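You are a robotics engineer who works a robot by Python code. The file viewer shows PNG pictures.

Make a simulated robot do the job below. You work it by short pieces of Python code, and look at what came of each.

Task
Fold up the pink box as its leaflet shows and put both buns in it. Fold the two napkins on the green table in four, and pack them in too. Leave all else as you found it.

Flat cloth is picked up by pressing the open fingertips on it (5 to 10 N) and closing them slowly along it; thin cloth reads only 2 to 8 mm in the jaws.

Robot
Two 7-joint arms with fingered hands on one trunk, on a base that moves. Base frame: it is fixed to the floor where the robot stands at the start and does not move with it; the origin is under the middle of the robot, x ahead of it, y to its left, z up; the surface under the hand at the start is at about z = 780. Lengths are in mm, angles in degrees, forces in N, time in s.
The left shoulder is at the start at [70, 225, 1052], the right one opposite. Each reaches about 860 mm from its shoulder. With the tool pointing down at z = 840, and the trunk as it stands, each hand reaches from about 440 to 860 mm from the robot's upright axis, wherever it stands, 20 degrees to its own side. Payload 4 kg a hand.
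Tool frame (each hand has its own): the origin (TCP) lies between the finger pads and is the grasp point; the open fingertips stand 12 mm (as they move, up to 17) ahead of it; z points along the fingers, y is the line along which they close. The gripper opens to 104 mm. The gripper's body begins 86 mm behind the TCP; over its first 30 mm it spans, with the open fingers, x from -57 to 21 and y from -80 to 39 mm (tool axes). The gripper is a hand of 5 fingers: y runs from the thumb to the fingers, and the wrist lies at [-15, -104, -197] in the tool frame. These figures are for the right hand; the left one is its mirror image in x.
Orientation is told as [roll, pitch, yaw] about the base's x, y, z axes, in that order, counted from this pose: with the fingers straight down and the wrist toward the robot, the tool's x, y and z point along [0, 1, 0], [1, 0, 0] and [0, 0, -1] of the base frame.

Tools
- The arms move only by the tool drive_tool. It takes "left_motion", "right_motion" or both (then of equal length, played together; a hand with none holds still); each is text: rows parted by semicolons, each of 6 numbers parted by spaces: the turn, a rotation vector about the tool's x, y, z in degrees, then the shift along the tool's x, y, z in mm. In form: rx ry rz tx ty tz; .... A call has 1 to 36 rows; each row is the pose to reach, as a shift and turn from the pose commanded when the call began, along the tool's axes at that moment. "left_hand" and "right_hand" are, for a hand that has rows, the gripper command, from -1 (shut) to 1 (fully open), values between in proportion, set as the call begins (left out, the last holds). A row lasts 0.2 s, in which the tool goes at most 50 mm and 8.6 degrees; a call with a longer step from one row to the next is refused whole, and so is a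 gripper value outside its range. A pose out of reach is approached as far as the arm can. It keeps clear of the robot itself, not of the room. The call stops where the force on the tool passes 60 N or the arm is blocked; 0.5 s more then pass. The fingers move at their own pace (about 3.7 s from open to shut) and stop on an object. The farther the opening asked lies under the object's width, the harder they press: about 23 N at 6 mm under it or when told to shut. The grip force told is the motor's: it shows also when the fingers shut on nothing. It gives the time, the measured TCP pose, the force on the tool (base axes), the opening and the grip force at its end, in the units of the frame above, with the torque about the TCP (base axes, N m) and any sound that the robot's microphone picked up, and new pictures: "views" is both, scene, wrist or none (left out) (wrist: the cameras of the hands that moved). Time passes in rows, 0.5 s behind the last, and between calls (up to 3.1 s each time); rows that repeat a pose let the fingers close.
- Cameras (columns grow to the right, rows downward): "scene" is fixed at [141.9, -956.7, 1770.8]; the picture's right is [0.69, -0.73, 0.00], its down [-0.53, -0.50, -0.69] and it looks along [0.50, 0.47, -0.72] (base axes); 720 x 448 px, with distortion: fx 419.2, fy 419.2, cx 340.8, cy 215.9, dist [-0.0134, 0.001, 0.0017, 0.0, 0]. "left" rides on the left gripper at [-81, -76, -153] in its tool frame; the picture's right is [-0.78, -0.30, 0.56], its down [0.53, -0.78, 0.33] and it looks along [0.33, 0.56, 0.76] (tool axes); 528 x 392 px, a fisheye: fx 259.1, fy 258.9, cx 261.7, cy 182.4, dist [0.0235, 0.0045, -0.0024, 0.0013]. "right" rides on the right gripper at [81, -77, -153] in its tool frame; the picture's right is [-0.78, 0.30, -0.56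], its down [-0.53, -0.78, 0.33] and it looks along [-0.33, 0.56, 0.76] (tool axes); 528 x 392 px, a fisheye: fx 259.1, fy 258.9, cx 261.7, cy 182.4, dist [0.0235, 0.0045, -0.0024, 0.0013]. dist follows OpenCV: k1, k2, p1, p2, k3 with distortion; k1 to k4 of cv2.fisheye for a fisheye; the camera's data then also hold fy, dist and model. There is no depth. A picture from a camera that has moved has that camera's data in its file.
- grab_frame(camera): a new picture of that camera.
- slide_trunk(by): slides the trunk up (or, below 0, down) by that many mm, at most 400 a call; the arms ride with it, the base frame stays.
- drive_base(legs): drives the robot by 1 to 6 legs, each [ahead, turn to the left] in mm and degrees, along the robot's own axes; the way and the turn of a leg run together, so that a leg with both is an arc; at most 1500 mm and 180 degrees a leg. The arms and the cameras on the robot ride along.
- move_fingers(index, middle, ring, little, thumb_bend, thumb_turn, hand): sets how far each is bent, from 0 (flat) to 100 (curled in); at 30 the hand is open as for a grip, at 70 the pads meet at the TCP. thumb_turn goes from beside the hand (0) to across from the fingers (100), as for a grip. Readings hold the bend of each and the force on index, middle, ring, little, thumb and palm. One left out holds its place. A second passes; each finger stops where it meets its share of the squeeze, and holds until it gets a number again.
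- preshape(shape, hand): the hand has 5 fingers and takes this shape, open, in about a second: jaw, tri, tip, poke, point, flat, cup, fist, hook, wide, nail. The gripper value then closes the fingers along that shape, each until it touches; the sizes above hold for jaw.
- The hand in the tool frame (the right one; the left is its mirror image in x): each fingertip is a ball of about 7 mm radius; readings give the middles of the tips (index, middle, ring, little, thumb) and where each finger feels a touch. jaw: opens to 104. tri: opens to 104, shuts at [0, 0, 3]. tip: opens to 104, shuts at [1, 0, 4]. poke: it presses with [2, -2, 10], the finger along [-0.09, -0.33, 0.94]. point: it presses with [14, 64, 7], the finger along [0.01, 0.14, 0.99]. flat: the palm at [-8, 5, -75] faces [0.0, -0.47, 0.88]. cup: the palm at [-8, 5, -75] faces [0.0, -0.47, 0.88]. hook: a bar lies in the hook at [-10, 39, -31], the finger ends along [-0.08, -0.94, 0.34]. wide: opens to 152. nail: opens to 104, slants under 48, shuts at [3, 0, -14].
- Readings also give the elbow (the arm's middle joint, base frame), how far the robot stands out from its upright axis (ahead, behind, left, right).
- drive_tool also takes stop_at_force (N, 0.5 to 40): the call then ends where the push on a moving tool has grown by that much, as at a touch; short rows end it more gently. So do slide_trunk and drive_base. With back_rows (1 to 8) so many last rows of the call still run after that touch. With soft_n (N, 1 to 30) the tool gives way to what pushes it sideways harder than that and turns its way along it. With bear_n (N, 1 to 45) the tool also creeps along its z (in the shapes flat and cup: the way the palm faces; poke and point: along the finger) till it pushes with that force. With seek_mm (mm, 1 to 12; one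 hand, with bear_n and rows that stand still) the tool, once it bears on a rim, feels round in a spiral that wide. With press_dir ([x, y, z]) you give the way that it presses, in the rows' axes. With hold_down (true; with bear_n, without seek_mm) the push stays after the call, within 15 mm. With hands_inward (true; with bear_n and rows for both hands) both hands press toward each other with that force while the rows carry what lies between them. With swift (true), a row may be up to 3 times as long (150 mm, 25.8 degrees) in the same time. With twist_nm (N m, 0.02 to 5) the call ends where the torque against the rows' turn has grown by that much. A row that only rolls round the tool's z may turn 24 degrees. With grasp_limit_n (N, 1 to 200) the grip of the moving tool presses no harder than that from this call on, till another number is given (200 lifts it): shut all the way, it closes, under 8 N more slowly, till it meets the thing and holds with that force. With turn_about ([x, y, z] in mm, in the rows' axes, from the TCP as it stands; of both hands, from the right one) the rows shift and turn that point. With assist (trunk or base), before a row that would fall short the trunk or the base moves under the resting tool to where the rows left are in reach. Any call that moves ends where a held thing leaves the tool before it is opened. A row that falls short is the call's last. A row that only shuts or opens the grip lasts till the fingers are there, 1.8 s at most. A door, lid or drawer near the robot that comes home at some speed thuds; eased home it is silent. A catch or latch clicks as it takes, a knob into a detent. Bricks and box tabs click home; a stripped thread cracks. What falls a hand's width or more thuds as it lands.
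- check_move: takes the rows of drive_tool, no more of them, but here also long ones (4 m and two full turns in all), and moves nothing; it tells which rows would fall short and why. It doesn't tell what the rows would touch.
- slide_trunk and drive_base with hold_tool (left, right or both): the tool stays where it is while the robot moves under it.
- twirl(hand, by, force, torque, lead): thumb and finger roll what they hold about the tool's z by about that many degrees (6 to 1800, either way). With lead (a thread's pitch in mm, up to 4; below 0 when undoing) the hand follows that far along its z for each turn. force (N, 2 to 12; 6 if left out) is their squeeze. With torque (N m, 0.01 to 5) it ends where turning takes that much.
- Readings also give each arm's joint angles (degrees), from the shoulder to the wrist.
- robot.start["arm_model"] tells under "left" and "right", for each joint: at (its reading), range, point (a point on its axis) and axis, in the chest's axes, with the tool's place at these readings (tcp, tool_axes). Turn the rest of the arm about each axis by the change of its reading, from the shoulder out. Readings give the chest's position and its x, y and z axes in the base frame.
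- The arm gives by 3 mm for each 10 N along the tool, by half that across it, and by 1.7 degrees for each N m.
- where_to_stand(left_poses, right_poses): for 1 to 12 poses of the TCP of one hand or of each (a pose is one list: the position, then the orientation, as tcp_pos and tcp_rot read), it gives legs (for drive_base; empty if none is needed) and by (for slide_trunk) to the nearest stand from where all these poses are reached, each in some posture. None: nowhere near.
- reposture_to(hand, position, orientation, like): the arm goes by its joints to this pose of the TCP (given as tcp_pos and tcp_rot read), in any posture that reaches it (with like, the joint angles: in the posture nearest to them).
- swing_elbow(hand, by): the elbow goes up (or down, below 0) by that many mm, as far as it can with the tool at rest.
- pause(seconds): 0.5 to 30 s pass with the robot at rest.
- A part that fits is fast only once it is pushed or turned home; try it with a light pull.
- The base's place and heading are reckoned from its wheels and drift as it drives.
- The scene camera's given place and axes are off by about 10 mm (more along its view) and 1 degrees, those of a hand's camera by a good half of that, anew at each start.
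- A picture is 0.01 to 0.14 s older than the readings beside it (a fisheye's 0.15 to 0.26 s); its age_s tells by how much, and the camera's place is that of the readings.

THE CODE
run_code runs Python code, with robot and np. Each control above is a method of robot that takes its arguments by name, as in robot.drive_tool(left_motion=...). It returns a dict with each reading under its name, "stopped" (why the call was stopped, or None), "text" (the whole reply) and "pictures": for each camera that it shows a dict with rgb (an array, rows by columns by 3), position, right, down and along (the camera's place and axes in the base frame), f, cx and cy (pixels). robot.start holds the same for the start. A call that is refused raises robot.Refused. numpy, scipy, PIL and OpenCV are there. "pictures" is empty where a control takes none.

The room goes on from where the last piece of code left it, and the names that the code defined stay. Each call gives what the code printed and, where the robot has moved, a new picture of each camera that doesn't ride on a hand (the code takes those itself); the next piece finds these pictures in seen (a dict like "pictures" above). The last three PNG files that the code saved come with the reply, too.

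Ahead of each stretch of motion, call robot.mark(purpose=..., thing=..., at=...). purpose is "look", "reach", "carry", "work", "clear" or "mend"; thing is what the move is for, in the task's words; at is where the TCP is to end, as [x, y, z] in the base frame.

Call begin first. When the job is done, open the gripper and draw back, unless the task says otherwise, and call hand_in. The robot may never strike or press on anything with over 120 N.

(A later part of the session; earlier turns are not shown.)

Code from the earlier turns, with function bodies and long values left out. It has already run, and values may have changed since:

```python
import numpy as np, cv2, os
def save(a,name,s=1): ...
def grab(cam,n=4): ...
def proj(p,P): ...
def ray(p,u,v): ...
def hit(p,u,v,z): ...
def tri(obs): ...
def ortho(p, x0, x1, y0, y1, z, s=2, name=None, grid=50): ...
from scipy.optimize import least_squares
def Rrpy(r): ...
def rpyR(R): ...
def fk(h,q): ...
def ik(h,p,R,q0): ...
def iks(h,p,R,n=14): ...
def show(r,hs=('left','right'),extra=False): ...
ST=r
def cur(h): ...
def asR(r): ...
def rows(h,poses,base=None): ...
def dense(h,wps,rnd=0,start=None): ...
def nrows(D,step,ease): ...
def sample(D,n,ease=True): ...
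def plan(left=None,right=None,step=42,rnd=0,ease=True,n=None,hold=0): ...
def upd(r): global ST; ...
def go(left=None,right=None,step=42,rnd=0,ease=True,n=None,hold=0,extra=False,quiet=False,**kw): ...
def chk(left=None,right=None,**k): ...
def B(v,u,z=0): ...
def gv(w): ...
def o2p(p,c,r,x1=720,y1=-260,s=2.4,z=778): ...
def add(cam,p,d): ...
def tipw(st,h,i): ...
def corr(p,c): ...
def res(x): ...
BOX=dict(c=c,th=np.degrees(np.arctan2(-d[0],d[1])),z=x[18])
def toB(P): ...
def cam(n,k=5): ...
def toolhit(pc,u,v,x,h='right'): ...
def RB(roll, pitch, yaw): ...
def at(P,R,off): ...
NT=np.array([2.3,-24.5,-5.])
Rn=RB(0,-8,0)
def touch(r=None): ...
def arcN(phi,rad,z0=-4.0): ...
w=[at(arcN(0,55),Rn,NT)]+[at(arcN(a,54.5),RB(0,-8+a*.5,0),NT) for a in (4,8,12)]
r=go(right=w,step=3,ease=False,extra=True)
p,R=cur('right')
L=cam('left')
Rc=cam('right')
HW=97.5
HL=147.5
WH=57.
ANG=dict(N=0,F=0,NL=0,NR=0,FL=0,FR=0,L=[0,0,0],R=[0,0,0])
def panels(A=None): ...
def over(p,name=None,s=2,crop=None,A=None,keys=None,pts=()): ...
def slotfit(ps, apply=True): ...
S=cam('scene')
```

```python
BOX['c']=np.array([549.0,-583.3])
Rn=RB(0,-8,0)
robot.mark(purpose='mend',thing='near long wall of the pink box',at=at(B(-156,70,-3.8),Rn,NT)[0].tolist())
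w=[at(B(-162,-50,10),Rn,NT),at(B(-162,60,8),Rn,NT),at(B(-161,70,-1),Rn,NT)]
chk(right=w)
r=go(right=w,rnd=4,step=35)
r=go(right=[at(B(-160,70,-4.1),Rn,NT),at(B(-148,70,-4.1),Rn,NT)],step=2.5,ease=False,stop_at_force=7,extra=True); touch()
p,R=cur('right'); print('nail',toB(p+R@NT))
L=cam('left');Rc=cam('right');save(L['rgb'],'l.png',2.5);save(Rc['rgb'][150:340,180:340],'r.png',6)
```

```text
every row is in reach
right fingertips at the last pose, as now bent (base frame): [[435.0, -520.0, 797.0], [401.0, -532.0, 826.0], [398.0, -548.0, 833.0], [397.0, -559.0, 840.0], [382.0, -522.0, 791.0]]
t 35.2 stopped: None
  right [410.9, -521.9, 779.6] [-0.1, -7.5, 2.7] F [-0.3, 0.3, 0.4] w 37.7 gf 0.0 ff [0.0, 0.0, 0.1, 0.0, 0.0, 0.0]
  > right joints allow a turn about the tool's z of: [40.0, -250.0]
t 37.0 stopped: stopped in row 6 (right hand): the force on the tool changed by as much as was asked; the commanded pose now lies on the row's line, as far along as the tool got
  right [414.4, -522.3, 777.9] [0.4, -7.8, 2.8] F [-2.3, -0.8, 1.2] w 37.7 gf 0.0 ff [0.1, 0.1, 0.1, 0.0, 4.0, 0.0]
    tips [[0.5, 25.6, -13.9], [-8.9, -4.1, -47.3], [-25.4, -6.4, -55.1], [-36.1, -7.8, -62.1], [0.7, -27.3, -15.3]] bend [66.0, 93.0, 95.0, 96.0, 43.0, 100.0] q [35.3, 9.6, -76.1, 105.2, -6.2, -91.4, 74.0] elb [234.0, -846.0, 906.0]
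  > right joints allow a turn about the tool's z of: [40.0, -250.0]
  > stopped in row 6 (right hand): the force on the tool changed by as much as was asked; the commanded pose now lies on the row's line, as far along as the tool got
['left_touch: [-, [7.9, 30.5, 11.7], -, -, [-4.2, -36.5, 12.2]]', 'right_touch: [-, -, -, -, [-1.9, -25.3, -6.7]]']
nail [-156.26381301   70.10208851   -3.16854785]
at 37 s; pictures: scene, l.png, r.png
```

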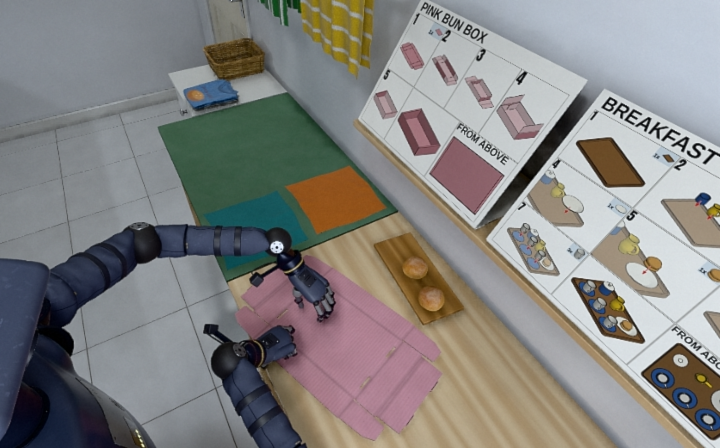

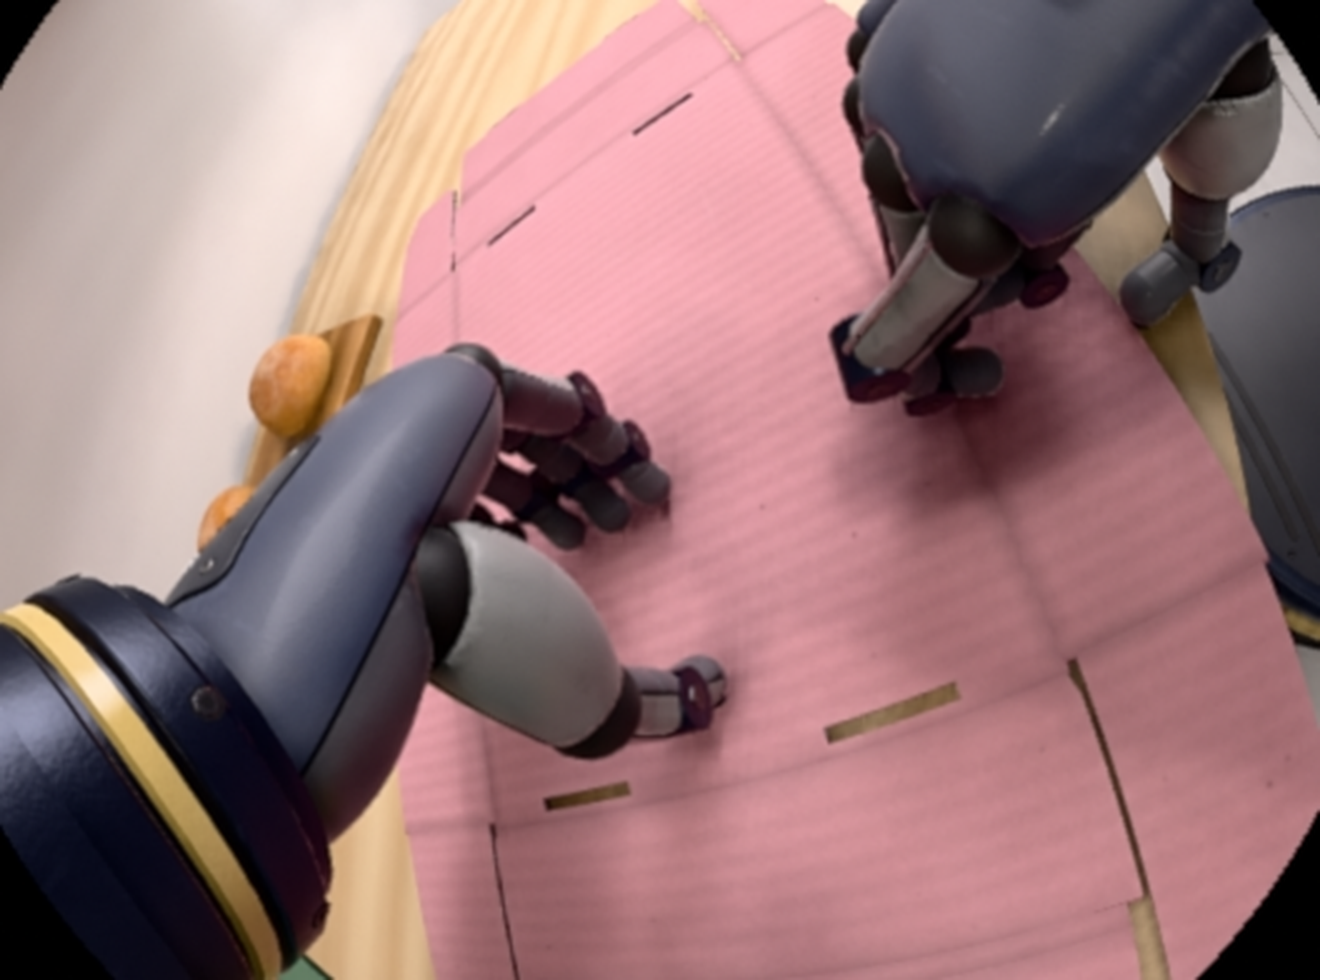

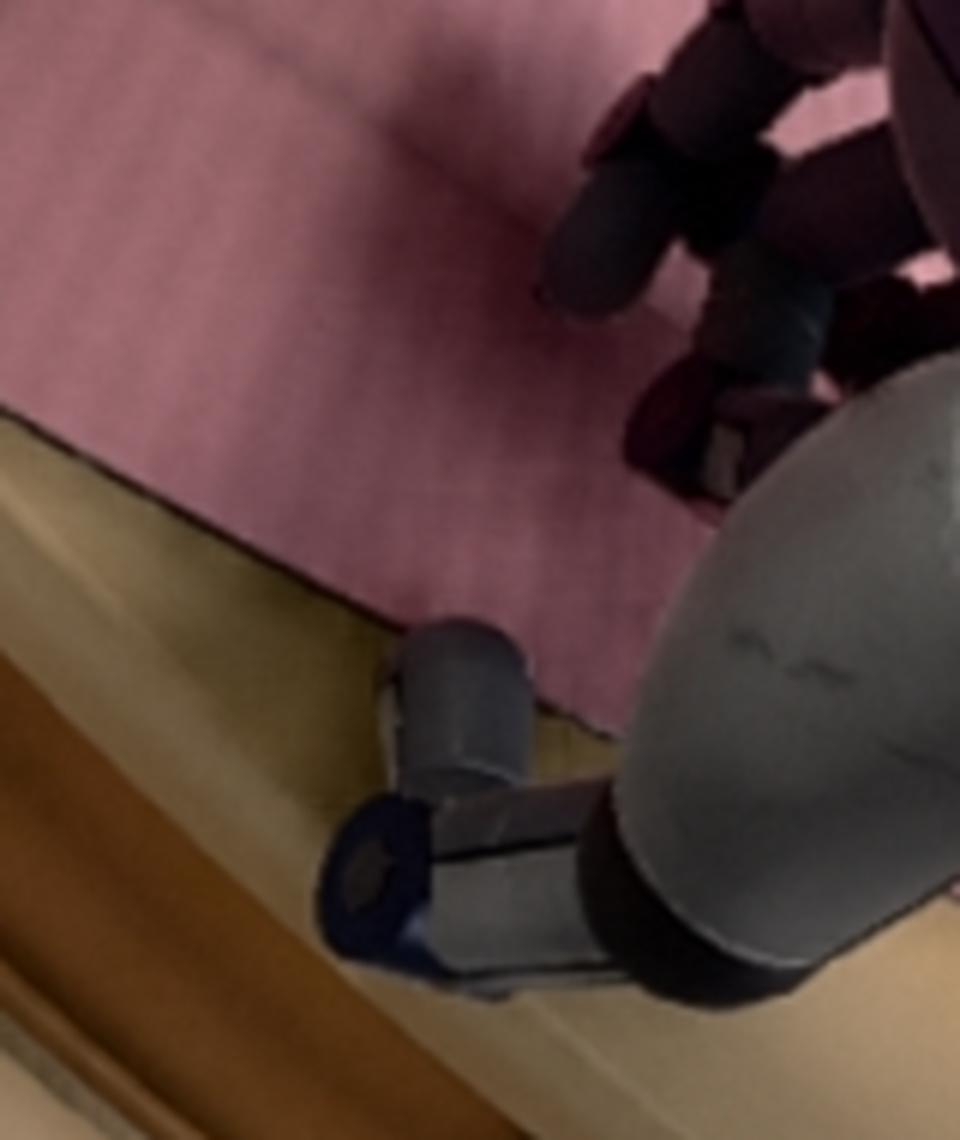

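```python
p,R=cur('right'); vdir=B(1,0,0)-B(0,0,0)
ps=[(p+np.array([0,0,z]),R) for z in (0,0,.5,1.2,2.2,3.5,5,7,9,11,13)]
robot.mark(purpose='work',thing='near long wall of the pink box',at=ps[-1][0].tolist())
r=upd(robot.drive_tool(right_motion=rows('right',ps),bear_n=8,press_dir=(R.T@vdir).tolist())); show(r,extra=True); touch()
p,R=cur('right'); print('nail',toB(p+R@NT))
L=cam('left');Rc=cam('right');over(L,'l.png',2.5);save(Rc['rgb'][150:340,180:340],'r.png',6)
```

```text
t 39.7 stopped: None
  left [544.1, -499.4, 794.9] [0.1, -0.2, -80.4] F [2.8, -1.7, 14.8] w 50.3 gf 0.1 ff [3.6, 1.1, 0.0, 0.0, 7.9, 0.0]
    tips [[-5.7, 30.7, 4.3], [10.7, 31.8, 4.7], [27.3, 33.6, -0.2], [43.0, 35.3, -11.4], [-0.5, -33.8, 2.3]] bend [51.0, 50.0, 50.0, 51.0, 50.0, 100.0] q [61.2, 31.3, -74.6, 74.3, 94.2, -56.0, -49.4] elb [298.0, -206.0, 1036.0]
  right [421.0, -522.5, 790.2] [0.0, -8.2, 2.8] F [-0.4, -0.1, -2.5] w 37.7 gf 0.0 ff [0.1, 0.0, 0.1, 0.0, 0.1, 0.0]
    tips [[0.5, 25.6, -13.9], [-8.9, -4.1, -47.3], [-25.4, -6.4, -55.1], [-36.1, -7.8, -62.1], [0.7, -25.6, -15.8]] bend [66.0, 93.0, 95.0, 96.0, 45.0, 100.0] q [36.4, 9.1, -75.1, 105.7, -5.6, -92.7, 72.8] elb [239.0, -844.0, 910.0]
  > right joints allow a turn about the tool's z of: [40.0, -250.0]
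['left_touch: [[-9.6, 33.4, 11.6], [6.7, 31.5, 11.4], -, -, [-3.2, -37.4, 11.7]]']
nail [-149.6911203    69.60080888    8.94142913]
at 40 s; pictures: scene, l.png, r.png
```

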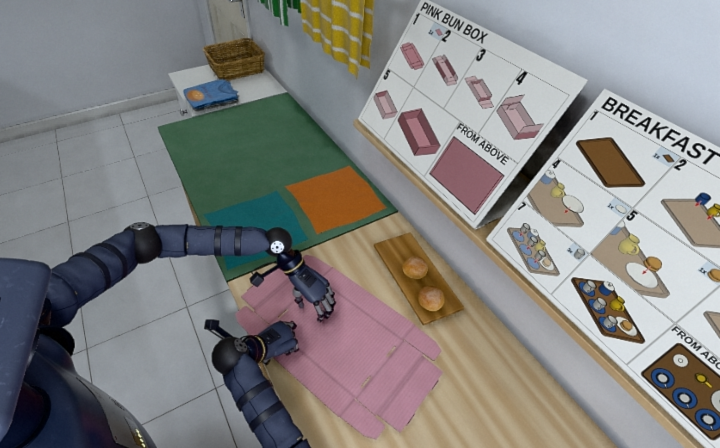

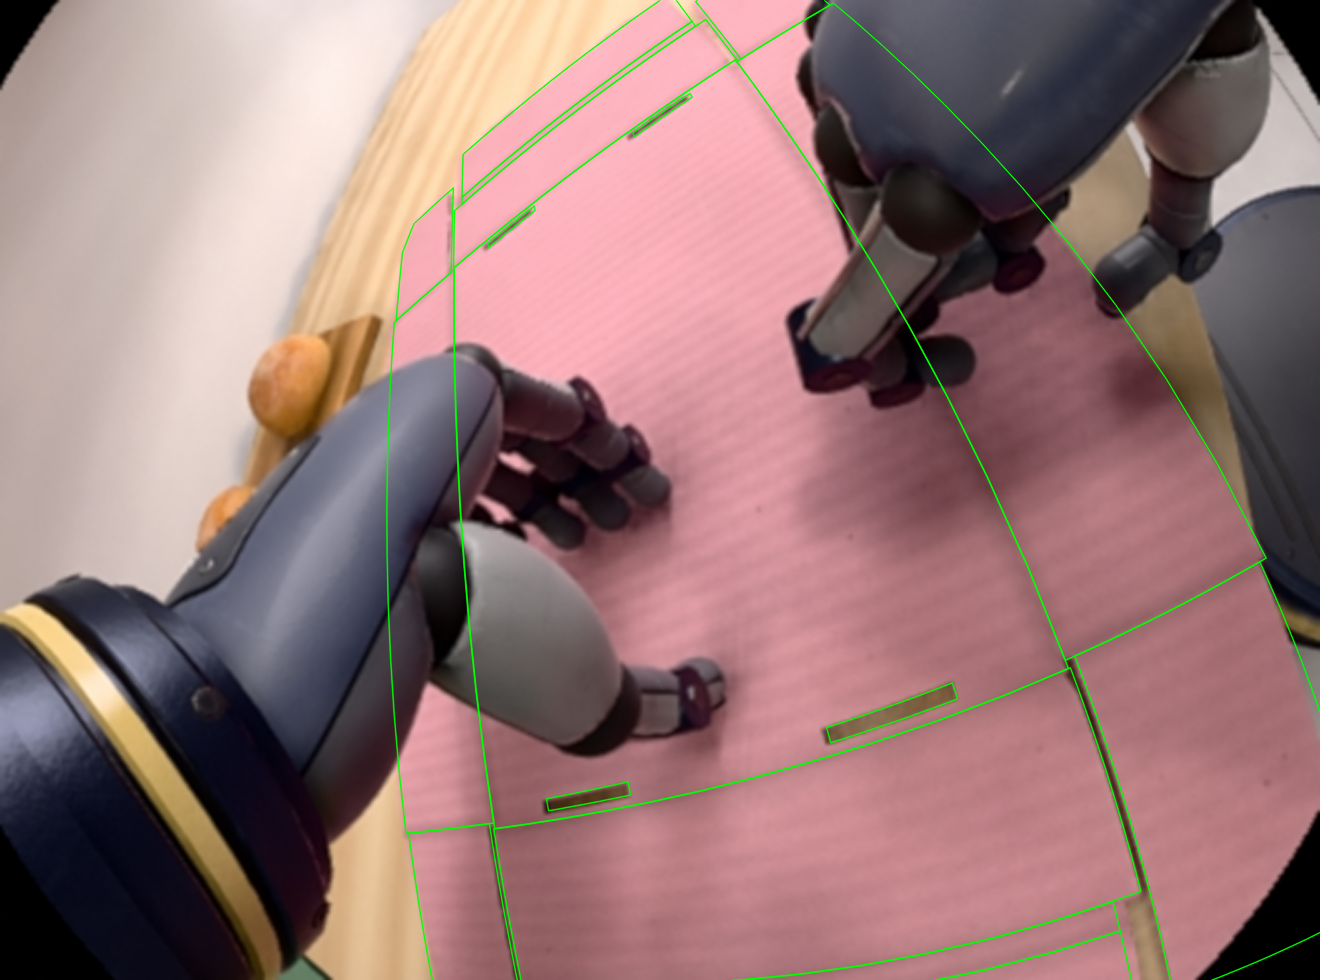

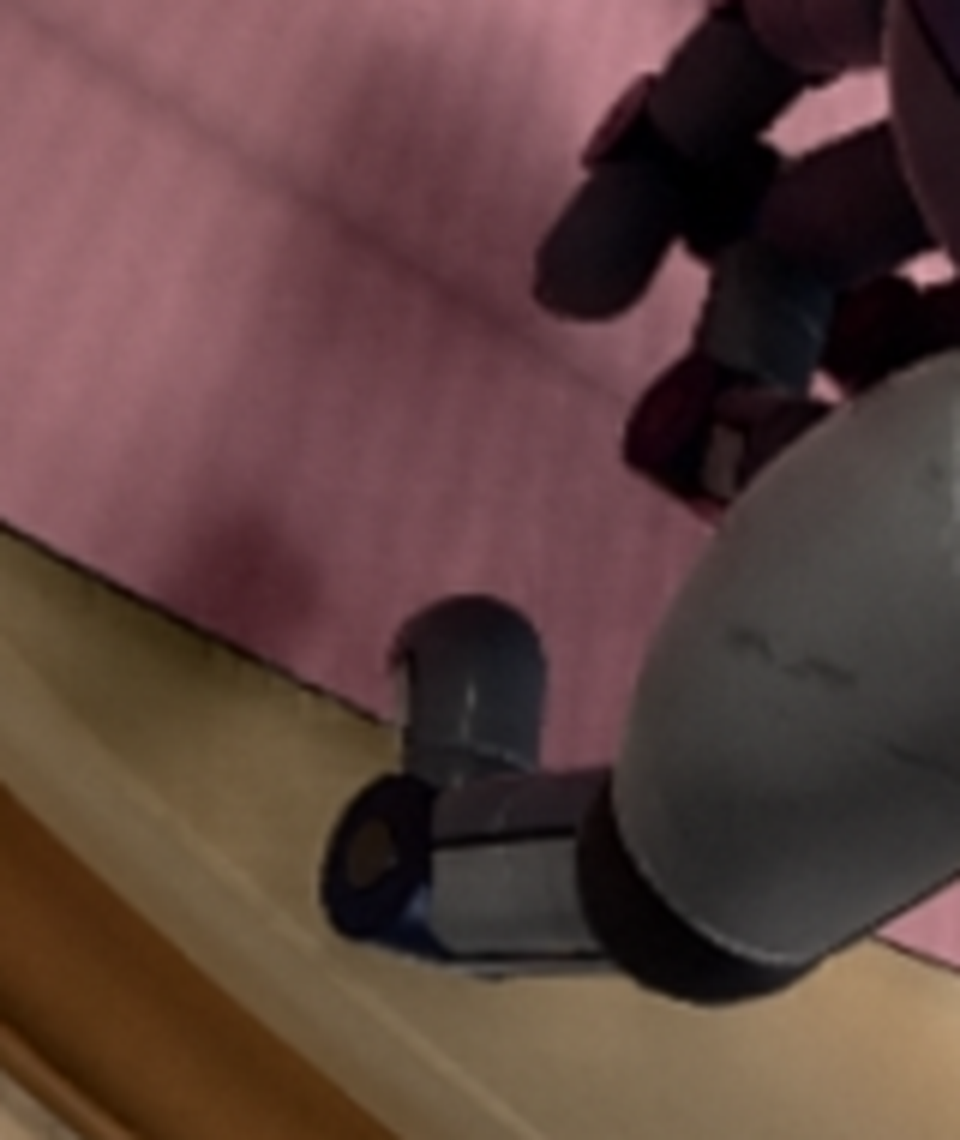

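```python
slotfit([L]); 
def orthoB(p,v0,v1,u0,u1,z=0,s=6,name=None,grid=10):
    vs=v1-np.arange(int((v1-v0)*s))/s; us=u1-np.arange(int((u1-u0)*s))/s
    V,U=np.meshgrid(vs,us,indexing='ij'); t=np.radians(BOX['th'])
    W=np.stack([BOX['c'][0]+V*np.cos(t)-U*np.sin(t),BOX['c'][1]+V*np.sin(t)+U*np.cos(t),np.full_like(V,BOX['z']+z)],-1)
    uv=proj(p,W).astype(np.float32); im=cv2.remap(np.asarray(p['rgb']).astype(np.uint8),uv[...,0],uv[...,1],cv2.INTER_CUBIC); o=im.copy()
    for v in range(int(np.ceil(v0/grid)*grid),int(v1),grid): cv2.line(o,(0,int((v1-v)*s)),(im.shape[1],int((v1-v)*s)),(255,255,255),1)
    for u in range(int(np.ceil(u0/grid)*grid),int(u1),grid): cv2.line(o,(int((u1-u)*s),0),(int((u1-u)*s),im.shape[0]),(255,255,255),1)
    im=cv2.addWeighted(im,.75,o,.25,0)
    for v in range(int(np.ceil(v0/grid)*grid),int(v1),grid): cv2.putText(im,str(v),(2,int((v1-v)*s)),0,.4,(0,0,0),1)
    for u in range(int(np.ceil(u0/grid)*grid),int(u1),grid): cv2.putText(im,str(u),(int((u1-u)*s),12),0,.4,(0,0,0),1)
    if name: save(im,name)
    return im
orthoB(L,-200,-80,40,250,0,6,'l.png');orthoB(Rc,-200,-80,40,250,0,6,'r.png'); save(Rc['rgb'],'a.png',2.5)
```

```text
4 slots [ 551.2 -583.2] 3.28 [-1.1 -0.6  1.1 -0.3 -0.1  0.5  0.   0.4]
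at 40 s; pictures: l.png, r.png, a.png
```

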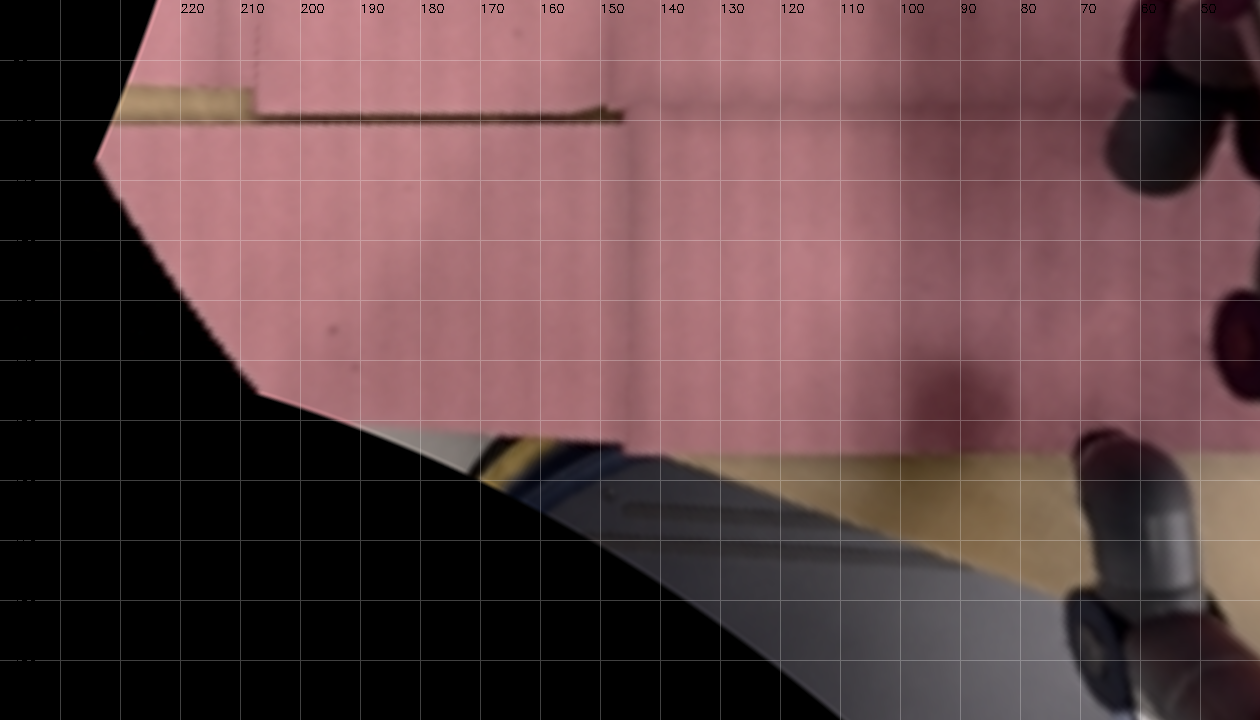

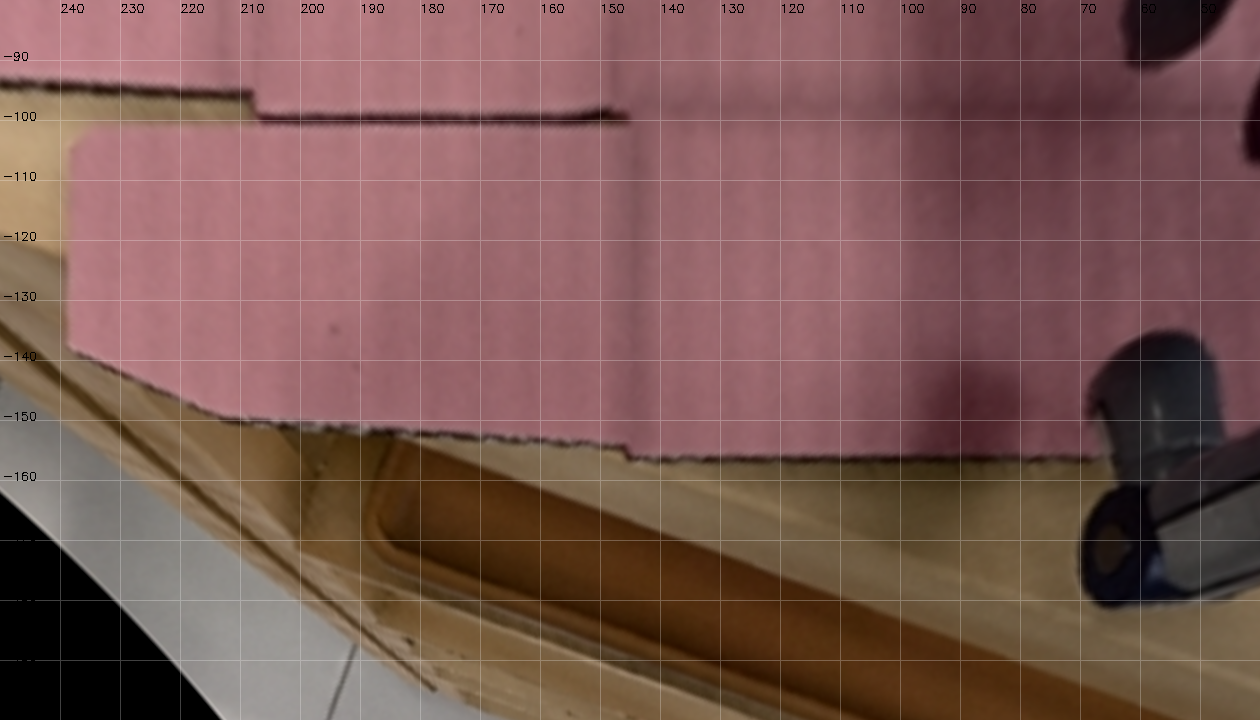

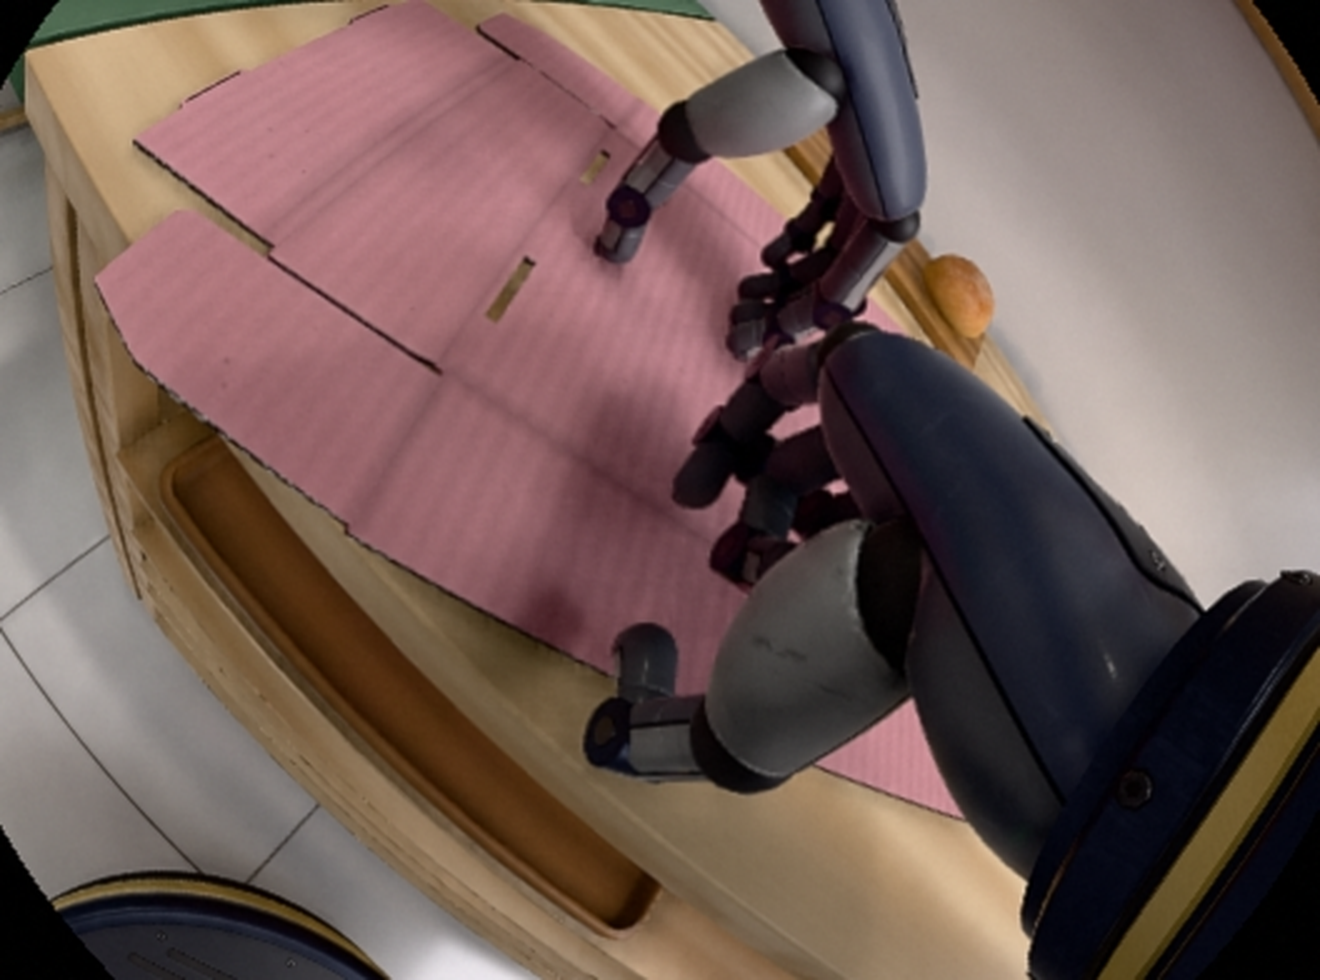

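```python
HW=98.3;WH=57.5
vdir=B(1,0,0)-B(0,0,0)
p,R=cur('left')
robot.mark(purpose='work',thing='pink box (slide its near wall over the table edge)',at=(p-28*vdir).tolist())
r=go(left=[(p-28*vdir,R)],step=8,bear_n=14,hold_down=True,extra=True)
BOX['c']=BOX['c']-28*vdir[:2]
L=cam('left');Rc=cam('right');slotfit([L,Rc])
over(L,'l.png',2.5);orthoB(Rc,-200,-60,20,290,0,5,'r.png')
```

```text
t 41.2 stopped: None
  left [518.4, -499.9, 794.8] [0.3, -0.3, -80.2] F [7.0, -1.0, 15.3] w 51.3 gf 0.1 ff [3.6, 1.9, 0.0, 0.0, 8.1, 0.0]
    tips [[-6.3, 32.3, 4.9], [10.7, 31.8, 4.7], [27.3, 33.6, -0.2], [43.0, 35.3, -11.4], [-0.9, -34.6, 3.1]] bend [50.0, 51.0, 50.0, 51.0, 50.0, 99.0] q [59.8, 34.9, -75.2, 82.1, 91.2, -54.1, -44.4] elb [286.0, -188.0, 1034.0]
  > left joints allow a turn about the tool's z of: [130.0, -140.0]
Traceback (most recent call last):
  File "code21", line 8, in <module>
    L=cam('left');Rc=cam('right');slotfit([L,Rc])
                                  ~~~~~~~^^^^^^^^
  File "code17", line 49, in slotfit
    s=least_squares(f,np.r_[BOX['c'],np.radians(BOX['th'])]); print(len(src),'slots',np.round(s.x[:2],1),np.round(np.degrees(s.x[2]),2),np.round(s.fun,1))
  File "code17", line 48, in f
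    def f(x): return (src@np.array([[np.cos(x[2]),np.sin(x[2])],[-np.sin(x[2]),np.cos(x[2])]])+x[:2]-dst).ravel()
                      ~~~^~~~~~~~~~~~~~~~~~~~~~~~~~~~~~~~~~~~~~~~~~~~~~~~~~~~~~~~~~~~~~~~~~~~~
ValueError: matmul: Input operand 1 has a mismatch in its core dimension 0, with gufunc signature (n?,k),(k,m?)->(n?,m?) (size 2 is different from 0)
at 41 s; pictures: scene
```

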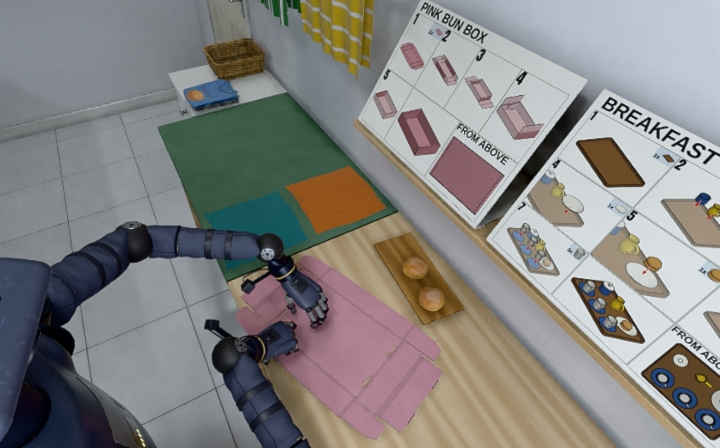

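```python
BOX['c']=BOX['c']+28*vdir[:2]
slotfit([L,Rc]); touch()
over(L,'l.png',2.5);save(Rc['rgb'][0:200,200:400],'r.png',6)
```

```text
4 slots [ 550.1 -583.3] 3.36 [-0.1 -0.7 -0.2  0.1  0.3  0.5 -0.1  0.1]
['left_touch: [[-9.0, 33.6, 11.8], [8.4, 31.3, 12.1], -, -, [-3.3, -38.7, 12.3]]']
at 41 s; pictures: l.png, r.png
```

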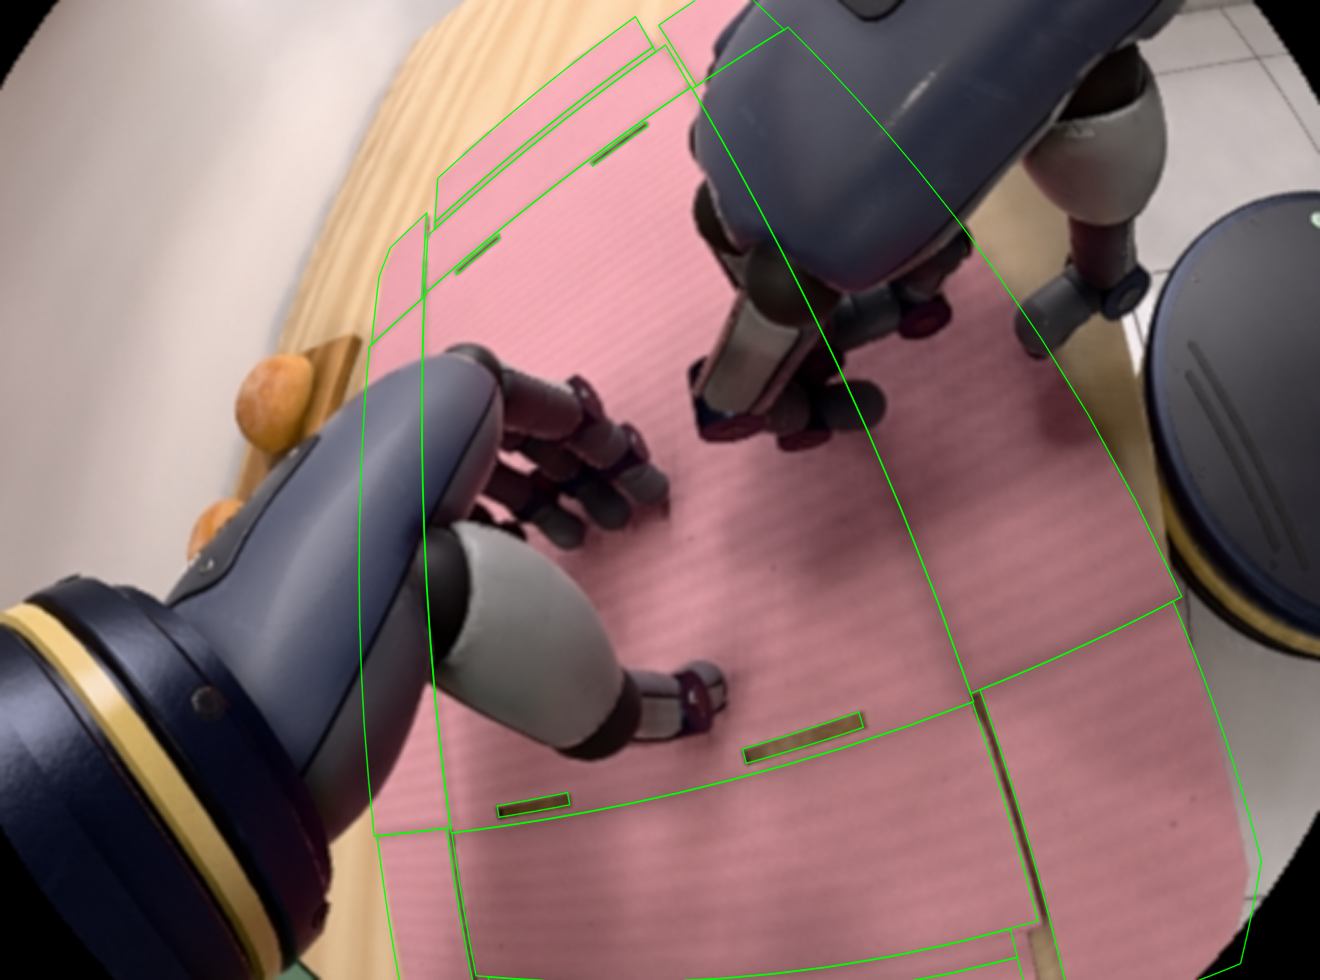

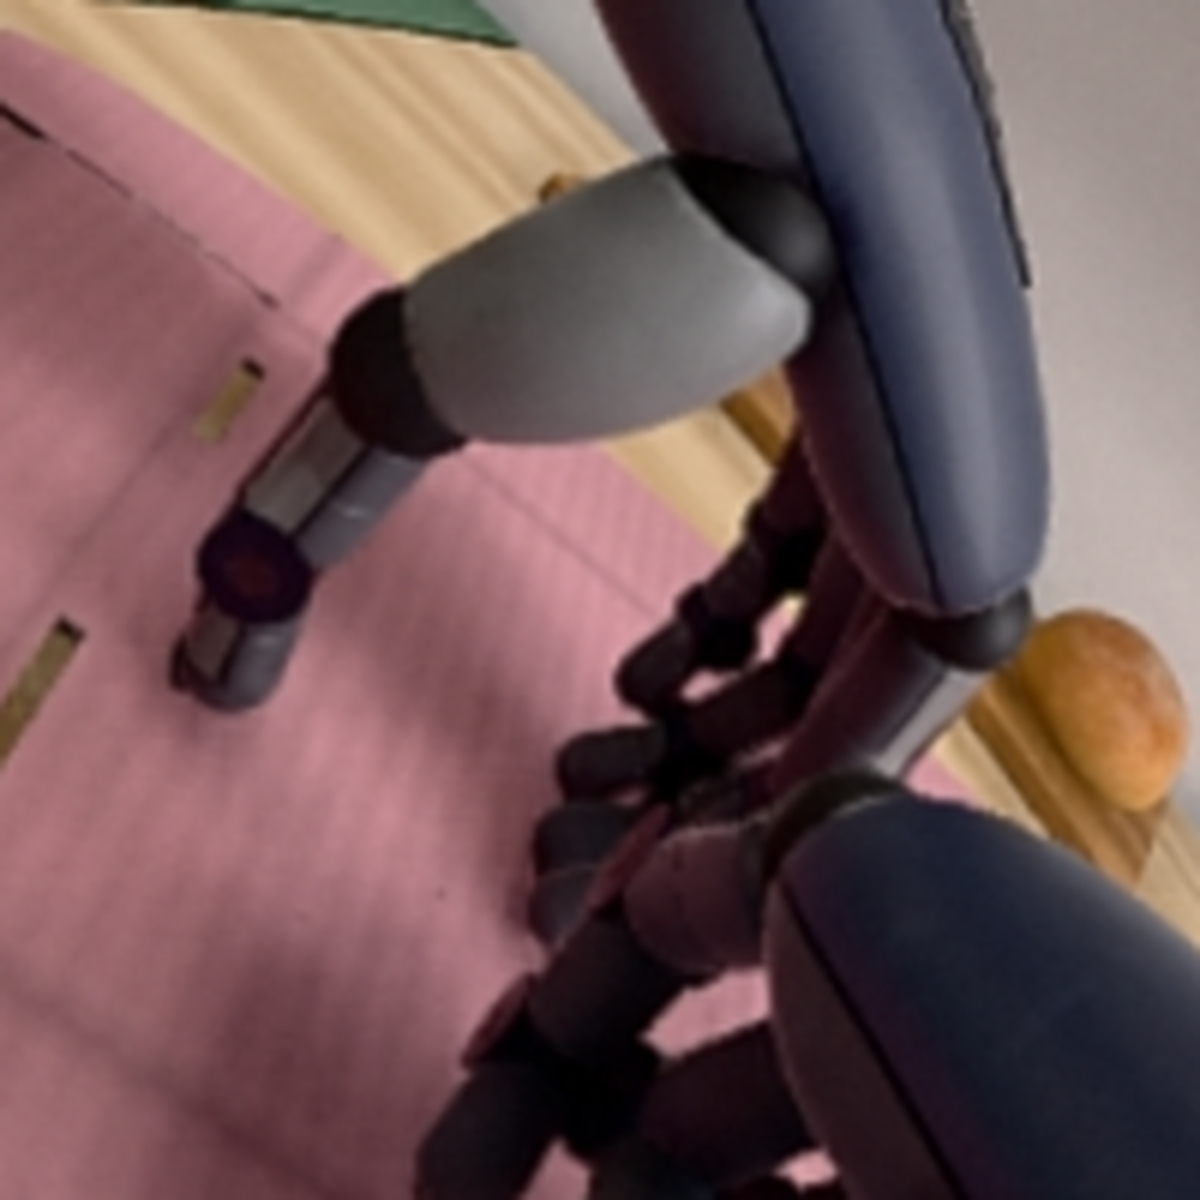

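```python
TB=np.array([1.0,-26.3,-15.3])
Rh=RB(0,-26,0)
w=[at(B(-172,95,14),RB(0,-14,0),TB),at(B(-173,135,4),RB(0,-24,0),TB),at(B(-170,143,-10),Rh,TB)]
chk(right=w)
def qcheck(h,pose):
    ch=np.array(ST['chest position']); A=np.array(ST['chest axes']).T
    q,e=ik(h,A.T@(pose[0]-ch),A.T@pose[1],np.array(ST[h+'_joint angles'])); print(np.round(q),round(e,1),np.round(A@fk(h,q)[2][3]+ch))
qcheck('right',w[-1])
```

```text
every row is in reach
right fingertips at the last pose, as now bent (base frame): [[419.0, -448.0, 795.0], [378.0, -460.0, 812.0], [373.0, -477.0, 818.0], [369.0, -488.0, 823.0], [370.0, -450.0, 773.0]]
[ 34.  -1. -89.  93. -29. -90.  86.] 0.0 [ 222. -786.  898.]
at 41 s; pictures: scene
```

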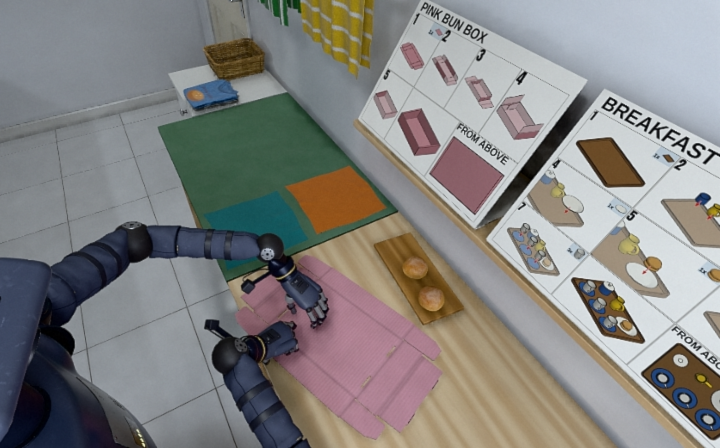

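```python
robot.mark(purpose='reach',thing='near long wall of the pink box',at=at(B(-162.3,143,-10),Rh,TB)[0].tolist())
r=go(right=w+[at(B(-162.5,143,-9.5),Rh,TB)],rnd=2,step=20,extra=True)
p,R=cur('right'); print('thumb',toB(tipw(ST,'right',4)),'F0',ST['right_wrist_force']); touch()
w=[at(B(v,u,z),Rh,TB) for v,u,z in [(-162.3,143,-3),(-161,142,2),(-157,140,7),(-151,136,12)]]
robot.mark(purpose='work',thing='near long wall of the pink box',at=w[-1][0].tolist())
r=go(right=w,step=4,ease=False,extra=True,stop_at_force=15); touch()
print('thumb',toB(tipw(ST,'right',4)))
L=cam('left');Rc=cam('right');ANG['N']=22;over(L,'l.png',2.5);save(Rc['rgb'],'r.png',2.5)
```

```text
t 43.4 stopped: None
  right [408.8, -449.0, 771.3] [0.3, -26.1, 3.2] F [1.0, 1.0, -1.5] w 37.1 gf 0.1 ff [0.0, 0.0, 0.0, 0.0, 0.0, 0.0]
    tips [[0.5, 25.6, -13.9], [-8.9, -4.1, -47.3], [-25.4, -6.4, -55.1], [-36.1, -7.8, -62.1], [1.6, -26.7, -15.3]] bend [66.0, 93.0, 95.0, 96.0, 45.0, 100.0] q [33.4, -0.9, -88.1, 92.7, -29.5, -89.1, 85.3] elb [221.0, -786.0, 897.0]
  > right joints allow a turn about the tool's z of: [20.0, -110.0]
thumb [-163.87411699  143.94489261   -9.41226215] F0 [1.0, 1.0, -1.5]
['left_touch: [[-9.7, 32.4, 12.2], -, -, -, [-3.5, -36.6, 12.3]]']
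t 45.3 stopped: None
  right [419.5, -455.2, 791.2] [-0.2, -25.7, 3.5] F [-6.7, 0.7, -4.8] w 39.4 gf 0.1 ff [0.1, 0.0, 0.1, 0.0, 9.3, 0.0]
    tips [[0.5, 25.6, -13.9], [-8.9, -4.1, -47.3], [-25.4, -6.4, -55.1], [-36.1, -7.8, -62.1], [1.6, -26.7, -15.3]] bend [66.0, 93.0, 95.0, 96.0, 44.0, 100.0] q [34.9, -0.1, -85.8, 95.5, -27.3, -90.1, 82.0] elb [229.0, -790.0, 902.0]
  > right joints allow a turn about the tool's z of: [20.0, -110.0]
['left_touch: [[-10.4, 33.9, 12.2], [7.4, 31.1, 11.3], -, -, [-4.8, -33.4, 11.9]]', 'right_touch: [-, -, -, -, [3.4, -22.2, -10.1]]']
thumb [-153.54370531  137.10086363   10.68962118]
at 45 s; pictures: scene, l.png, r.png
```

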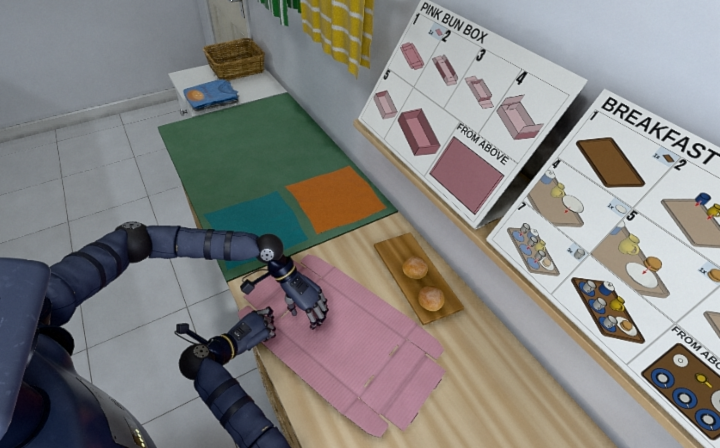

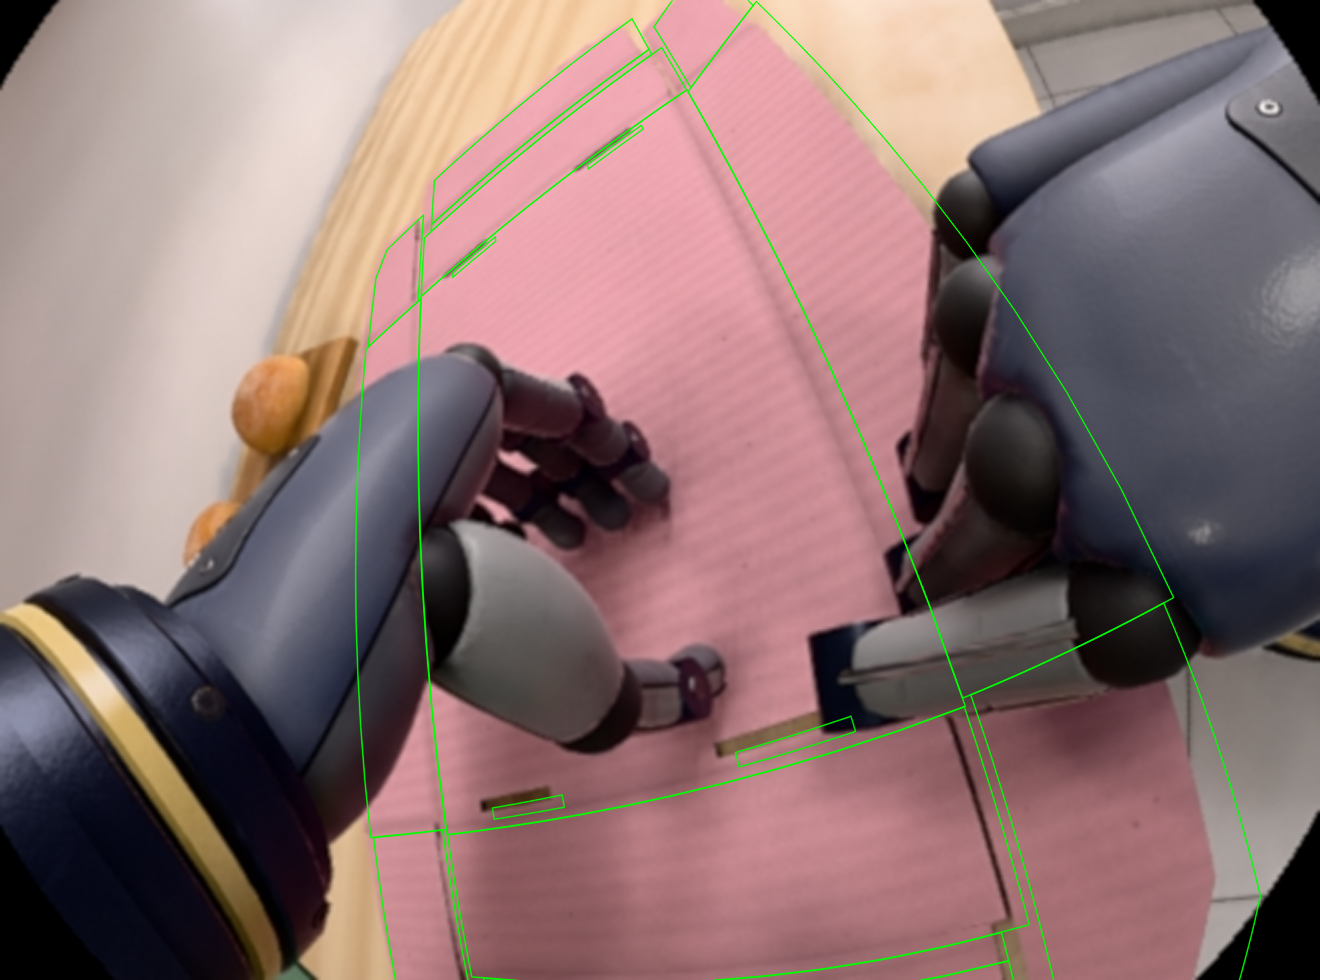

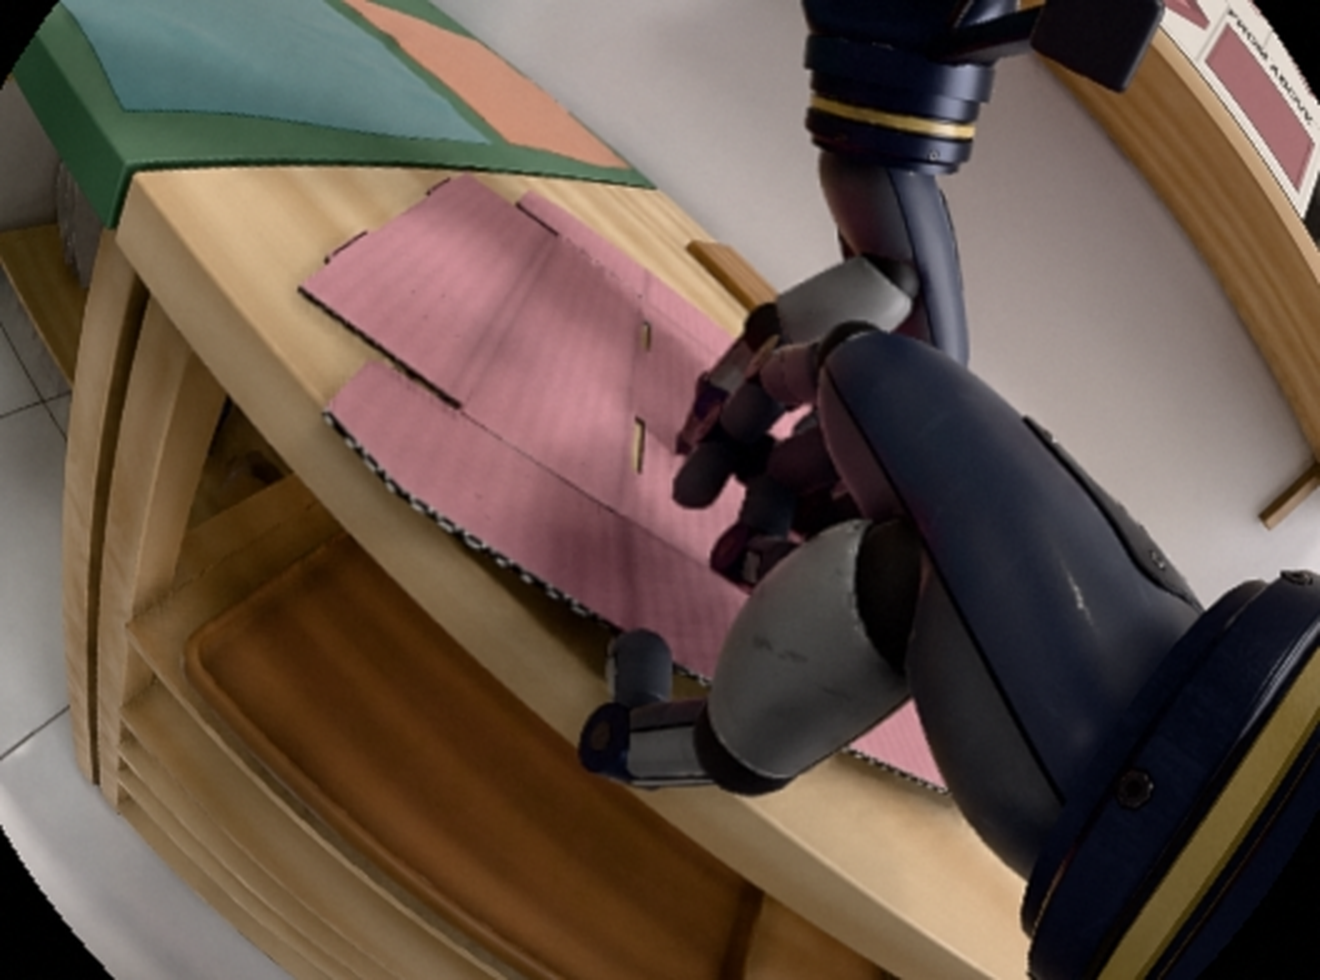

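```python
BOX['c']=BOX['c']+np.array([6,-4.]); slotfit([L]); S=cam('scene')
ANG['N']=9
over(L,'l.png',2.5);over(Rc,'r.png',4,crop=(80,400,50,340))
print('thumb',toB(tipw(ST,'right',4)), ST['left_wrist_force'])
r=upd(robot.pause(seconds=0.5)); show(r); touch()
```

```text
3 slots [ 556.7 -587.8] 3.8 [-0.1 -0.9 -0.1  0.6  0.1  0.3]
thumb [-158.83717531  143.17745722   10.68962118] [6.0, -1.8, 11.4]
t 45.9 stopped: None
  left [516.1, -500.9, 794.7] [0.1, 0.0, -80.3] F [3.1, -3.1, 14.6] w 48.6 gf 0.1 ff [4.1, 1.8, 0.0, 0.0, 10.1, 0.0]
  right [419.5, -455.5, 791.1] [-0.2, -25.7, 3.4] F [-5.3, 1.5, -5.5] w 39.4 gf 0.0 ff [0.0, 0.1, 0.0, 0.0, 9.6, 0.1]
['left_touch: [[-10.7, 33.5, 11.8], [7.3, 31.3, 12.2], -, -, [-5.2, -33.7, 11.9]]', 'right_touch: [-, -, -, -, [3.0, -21.7, -10.5]]']
at 46 s; pictures: scene, l.png, r.png
```

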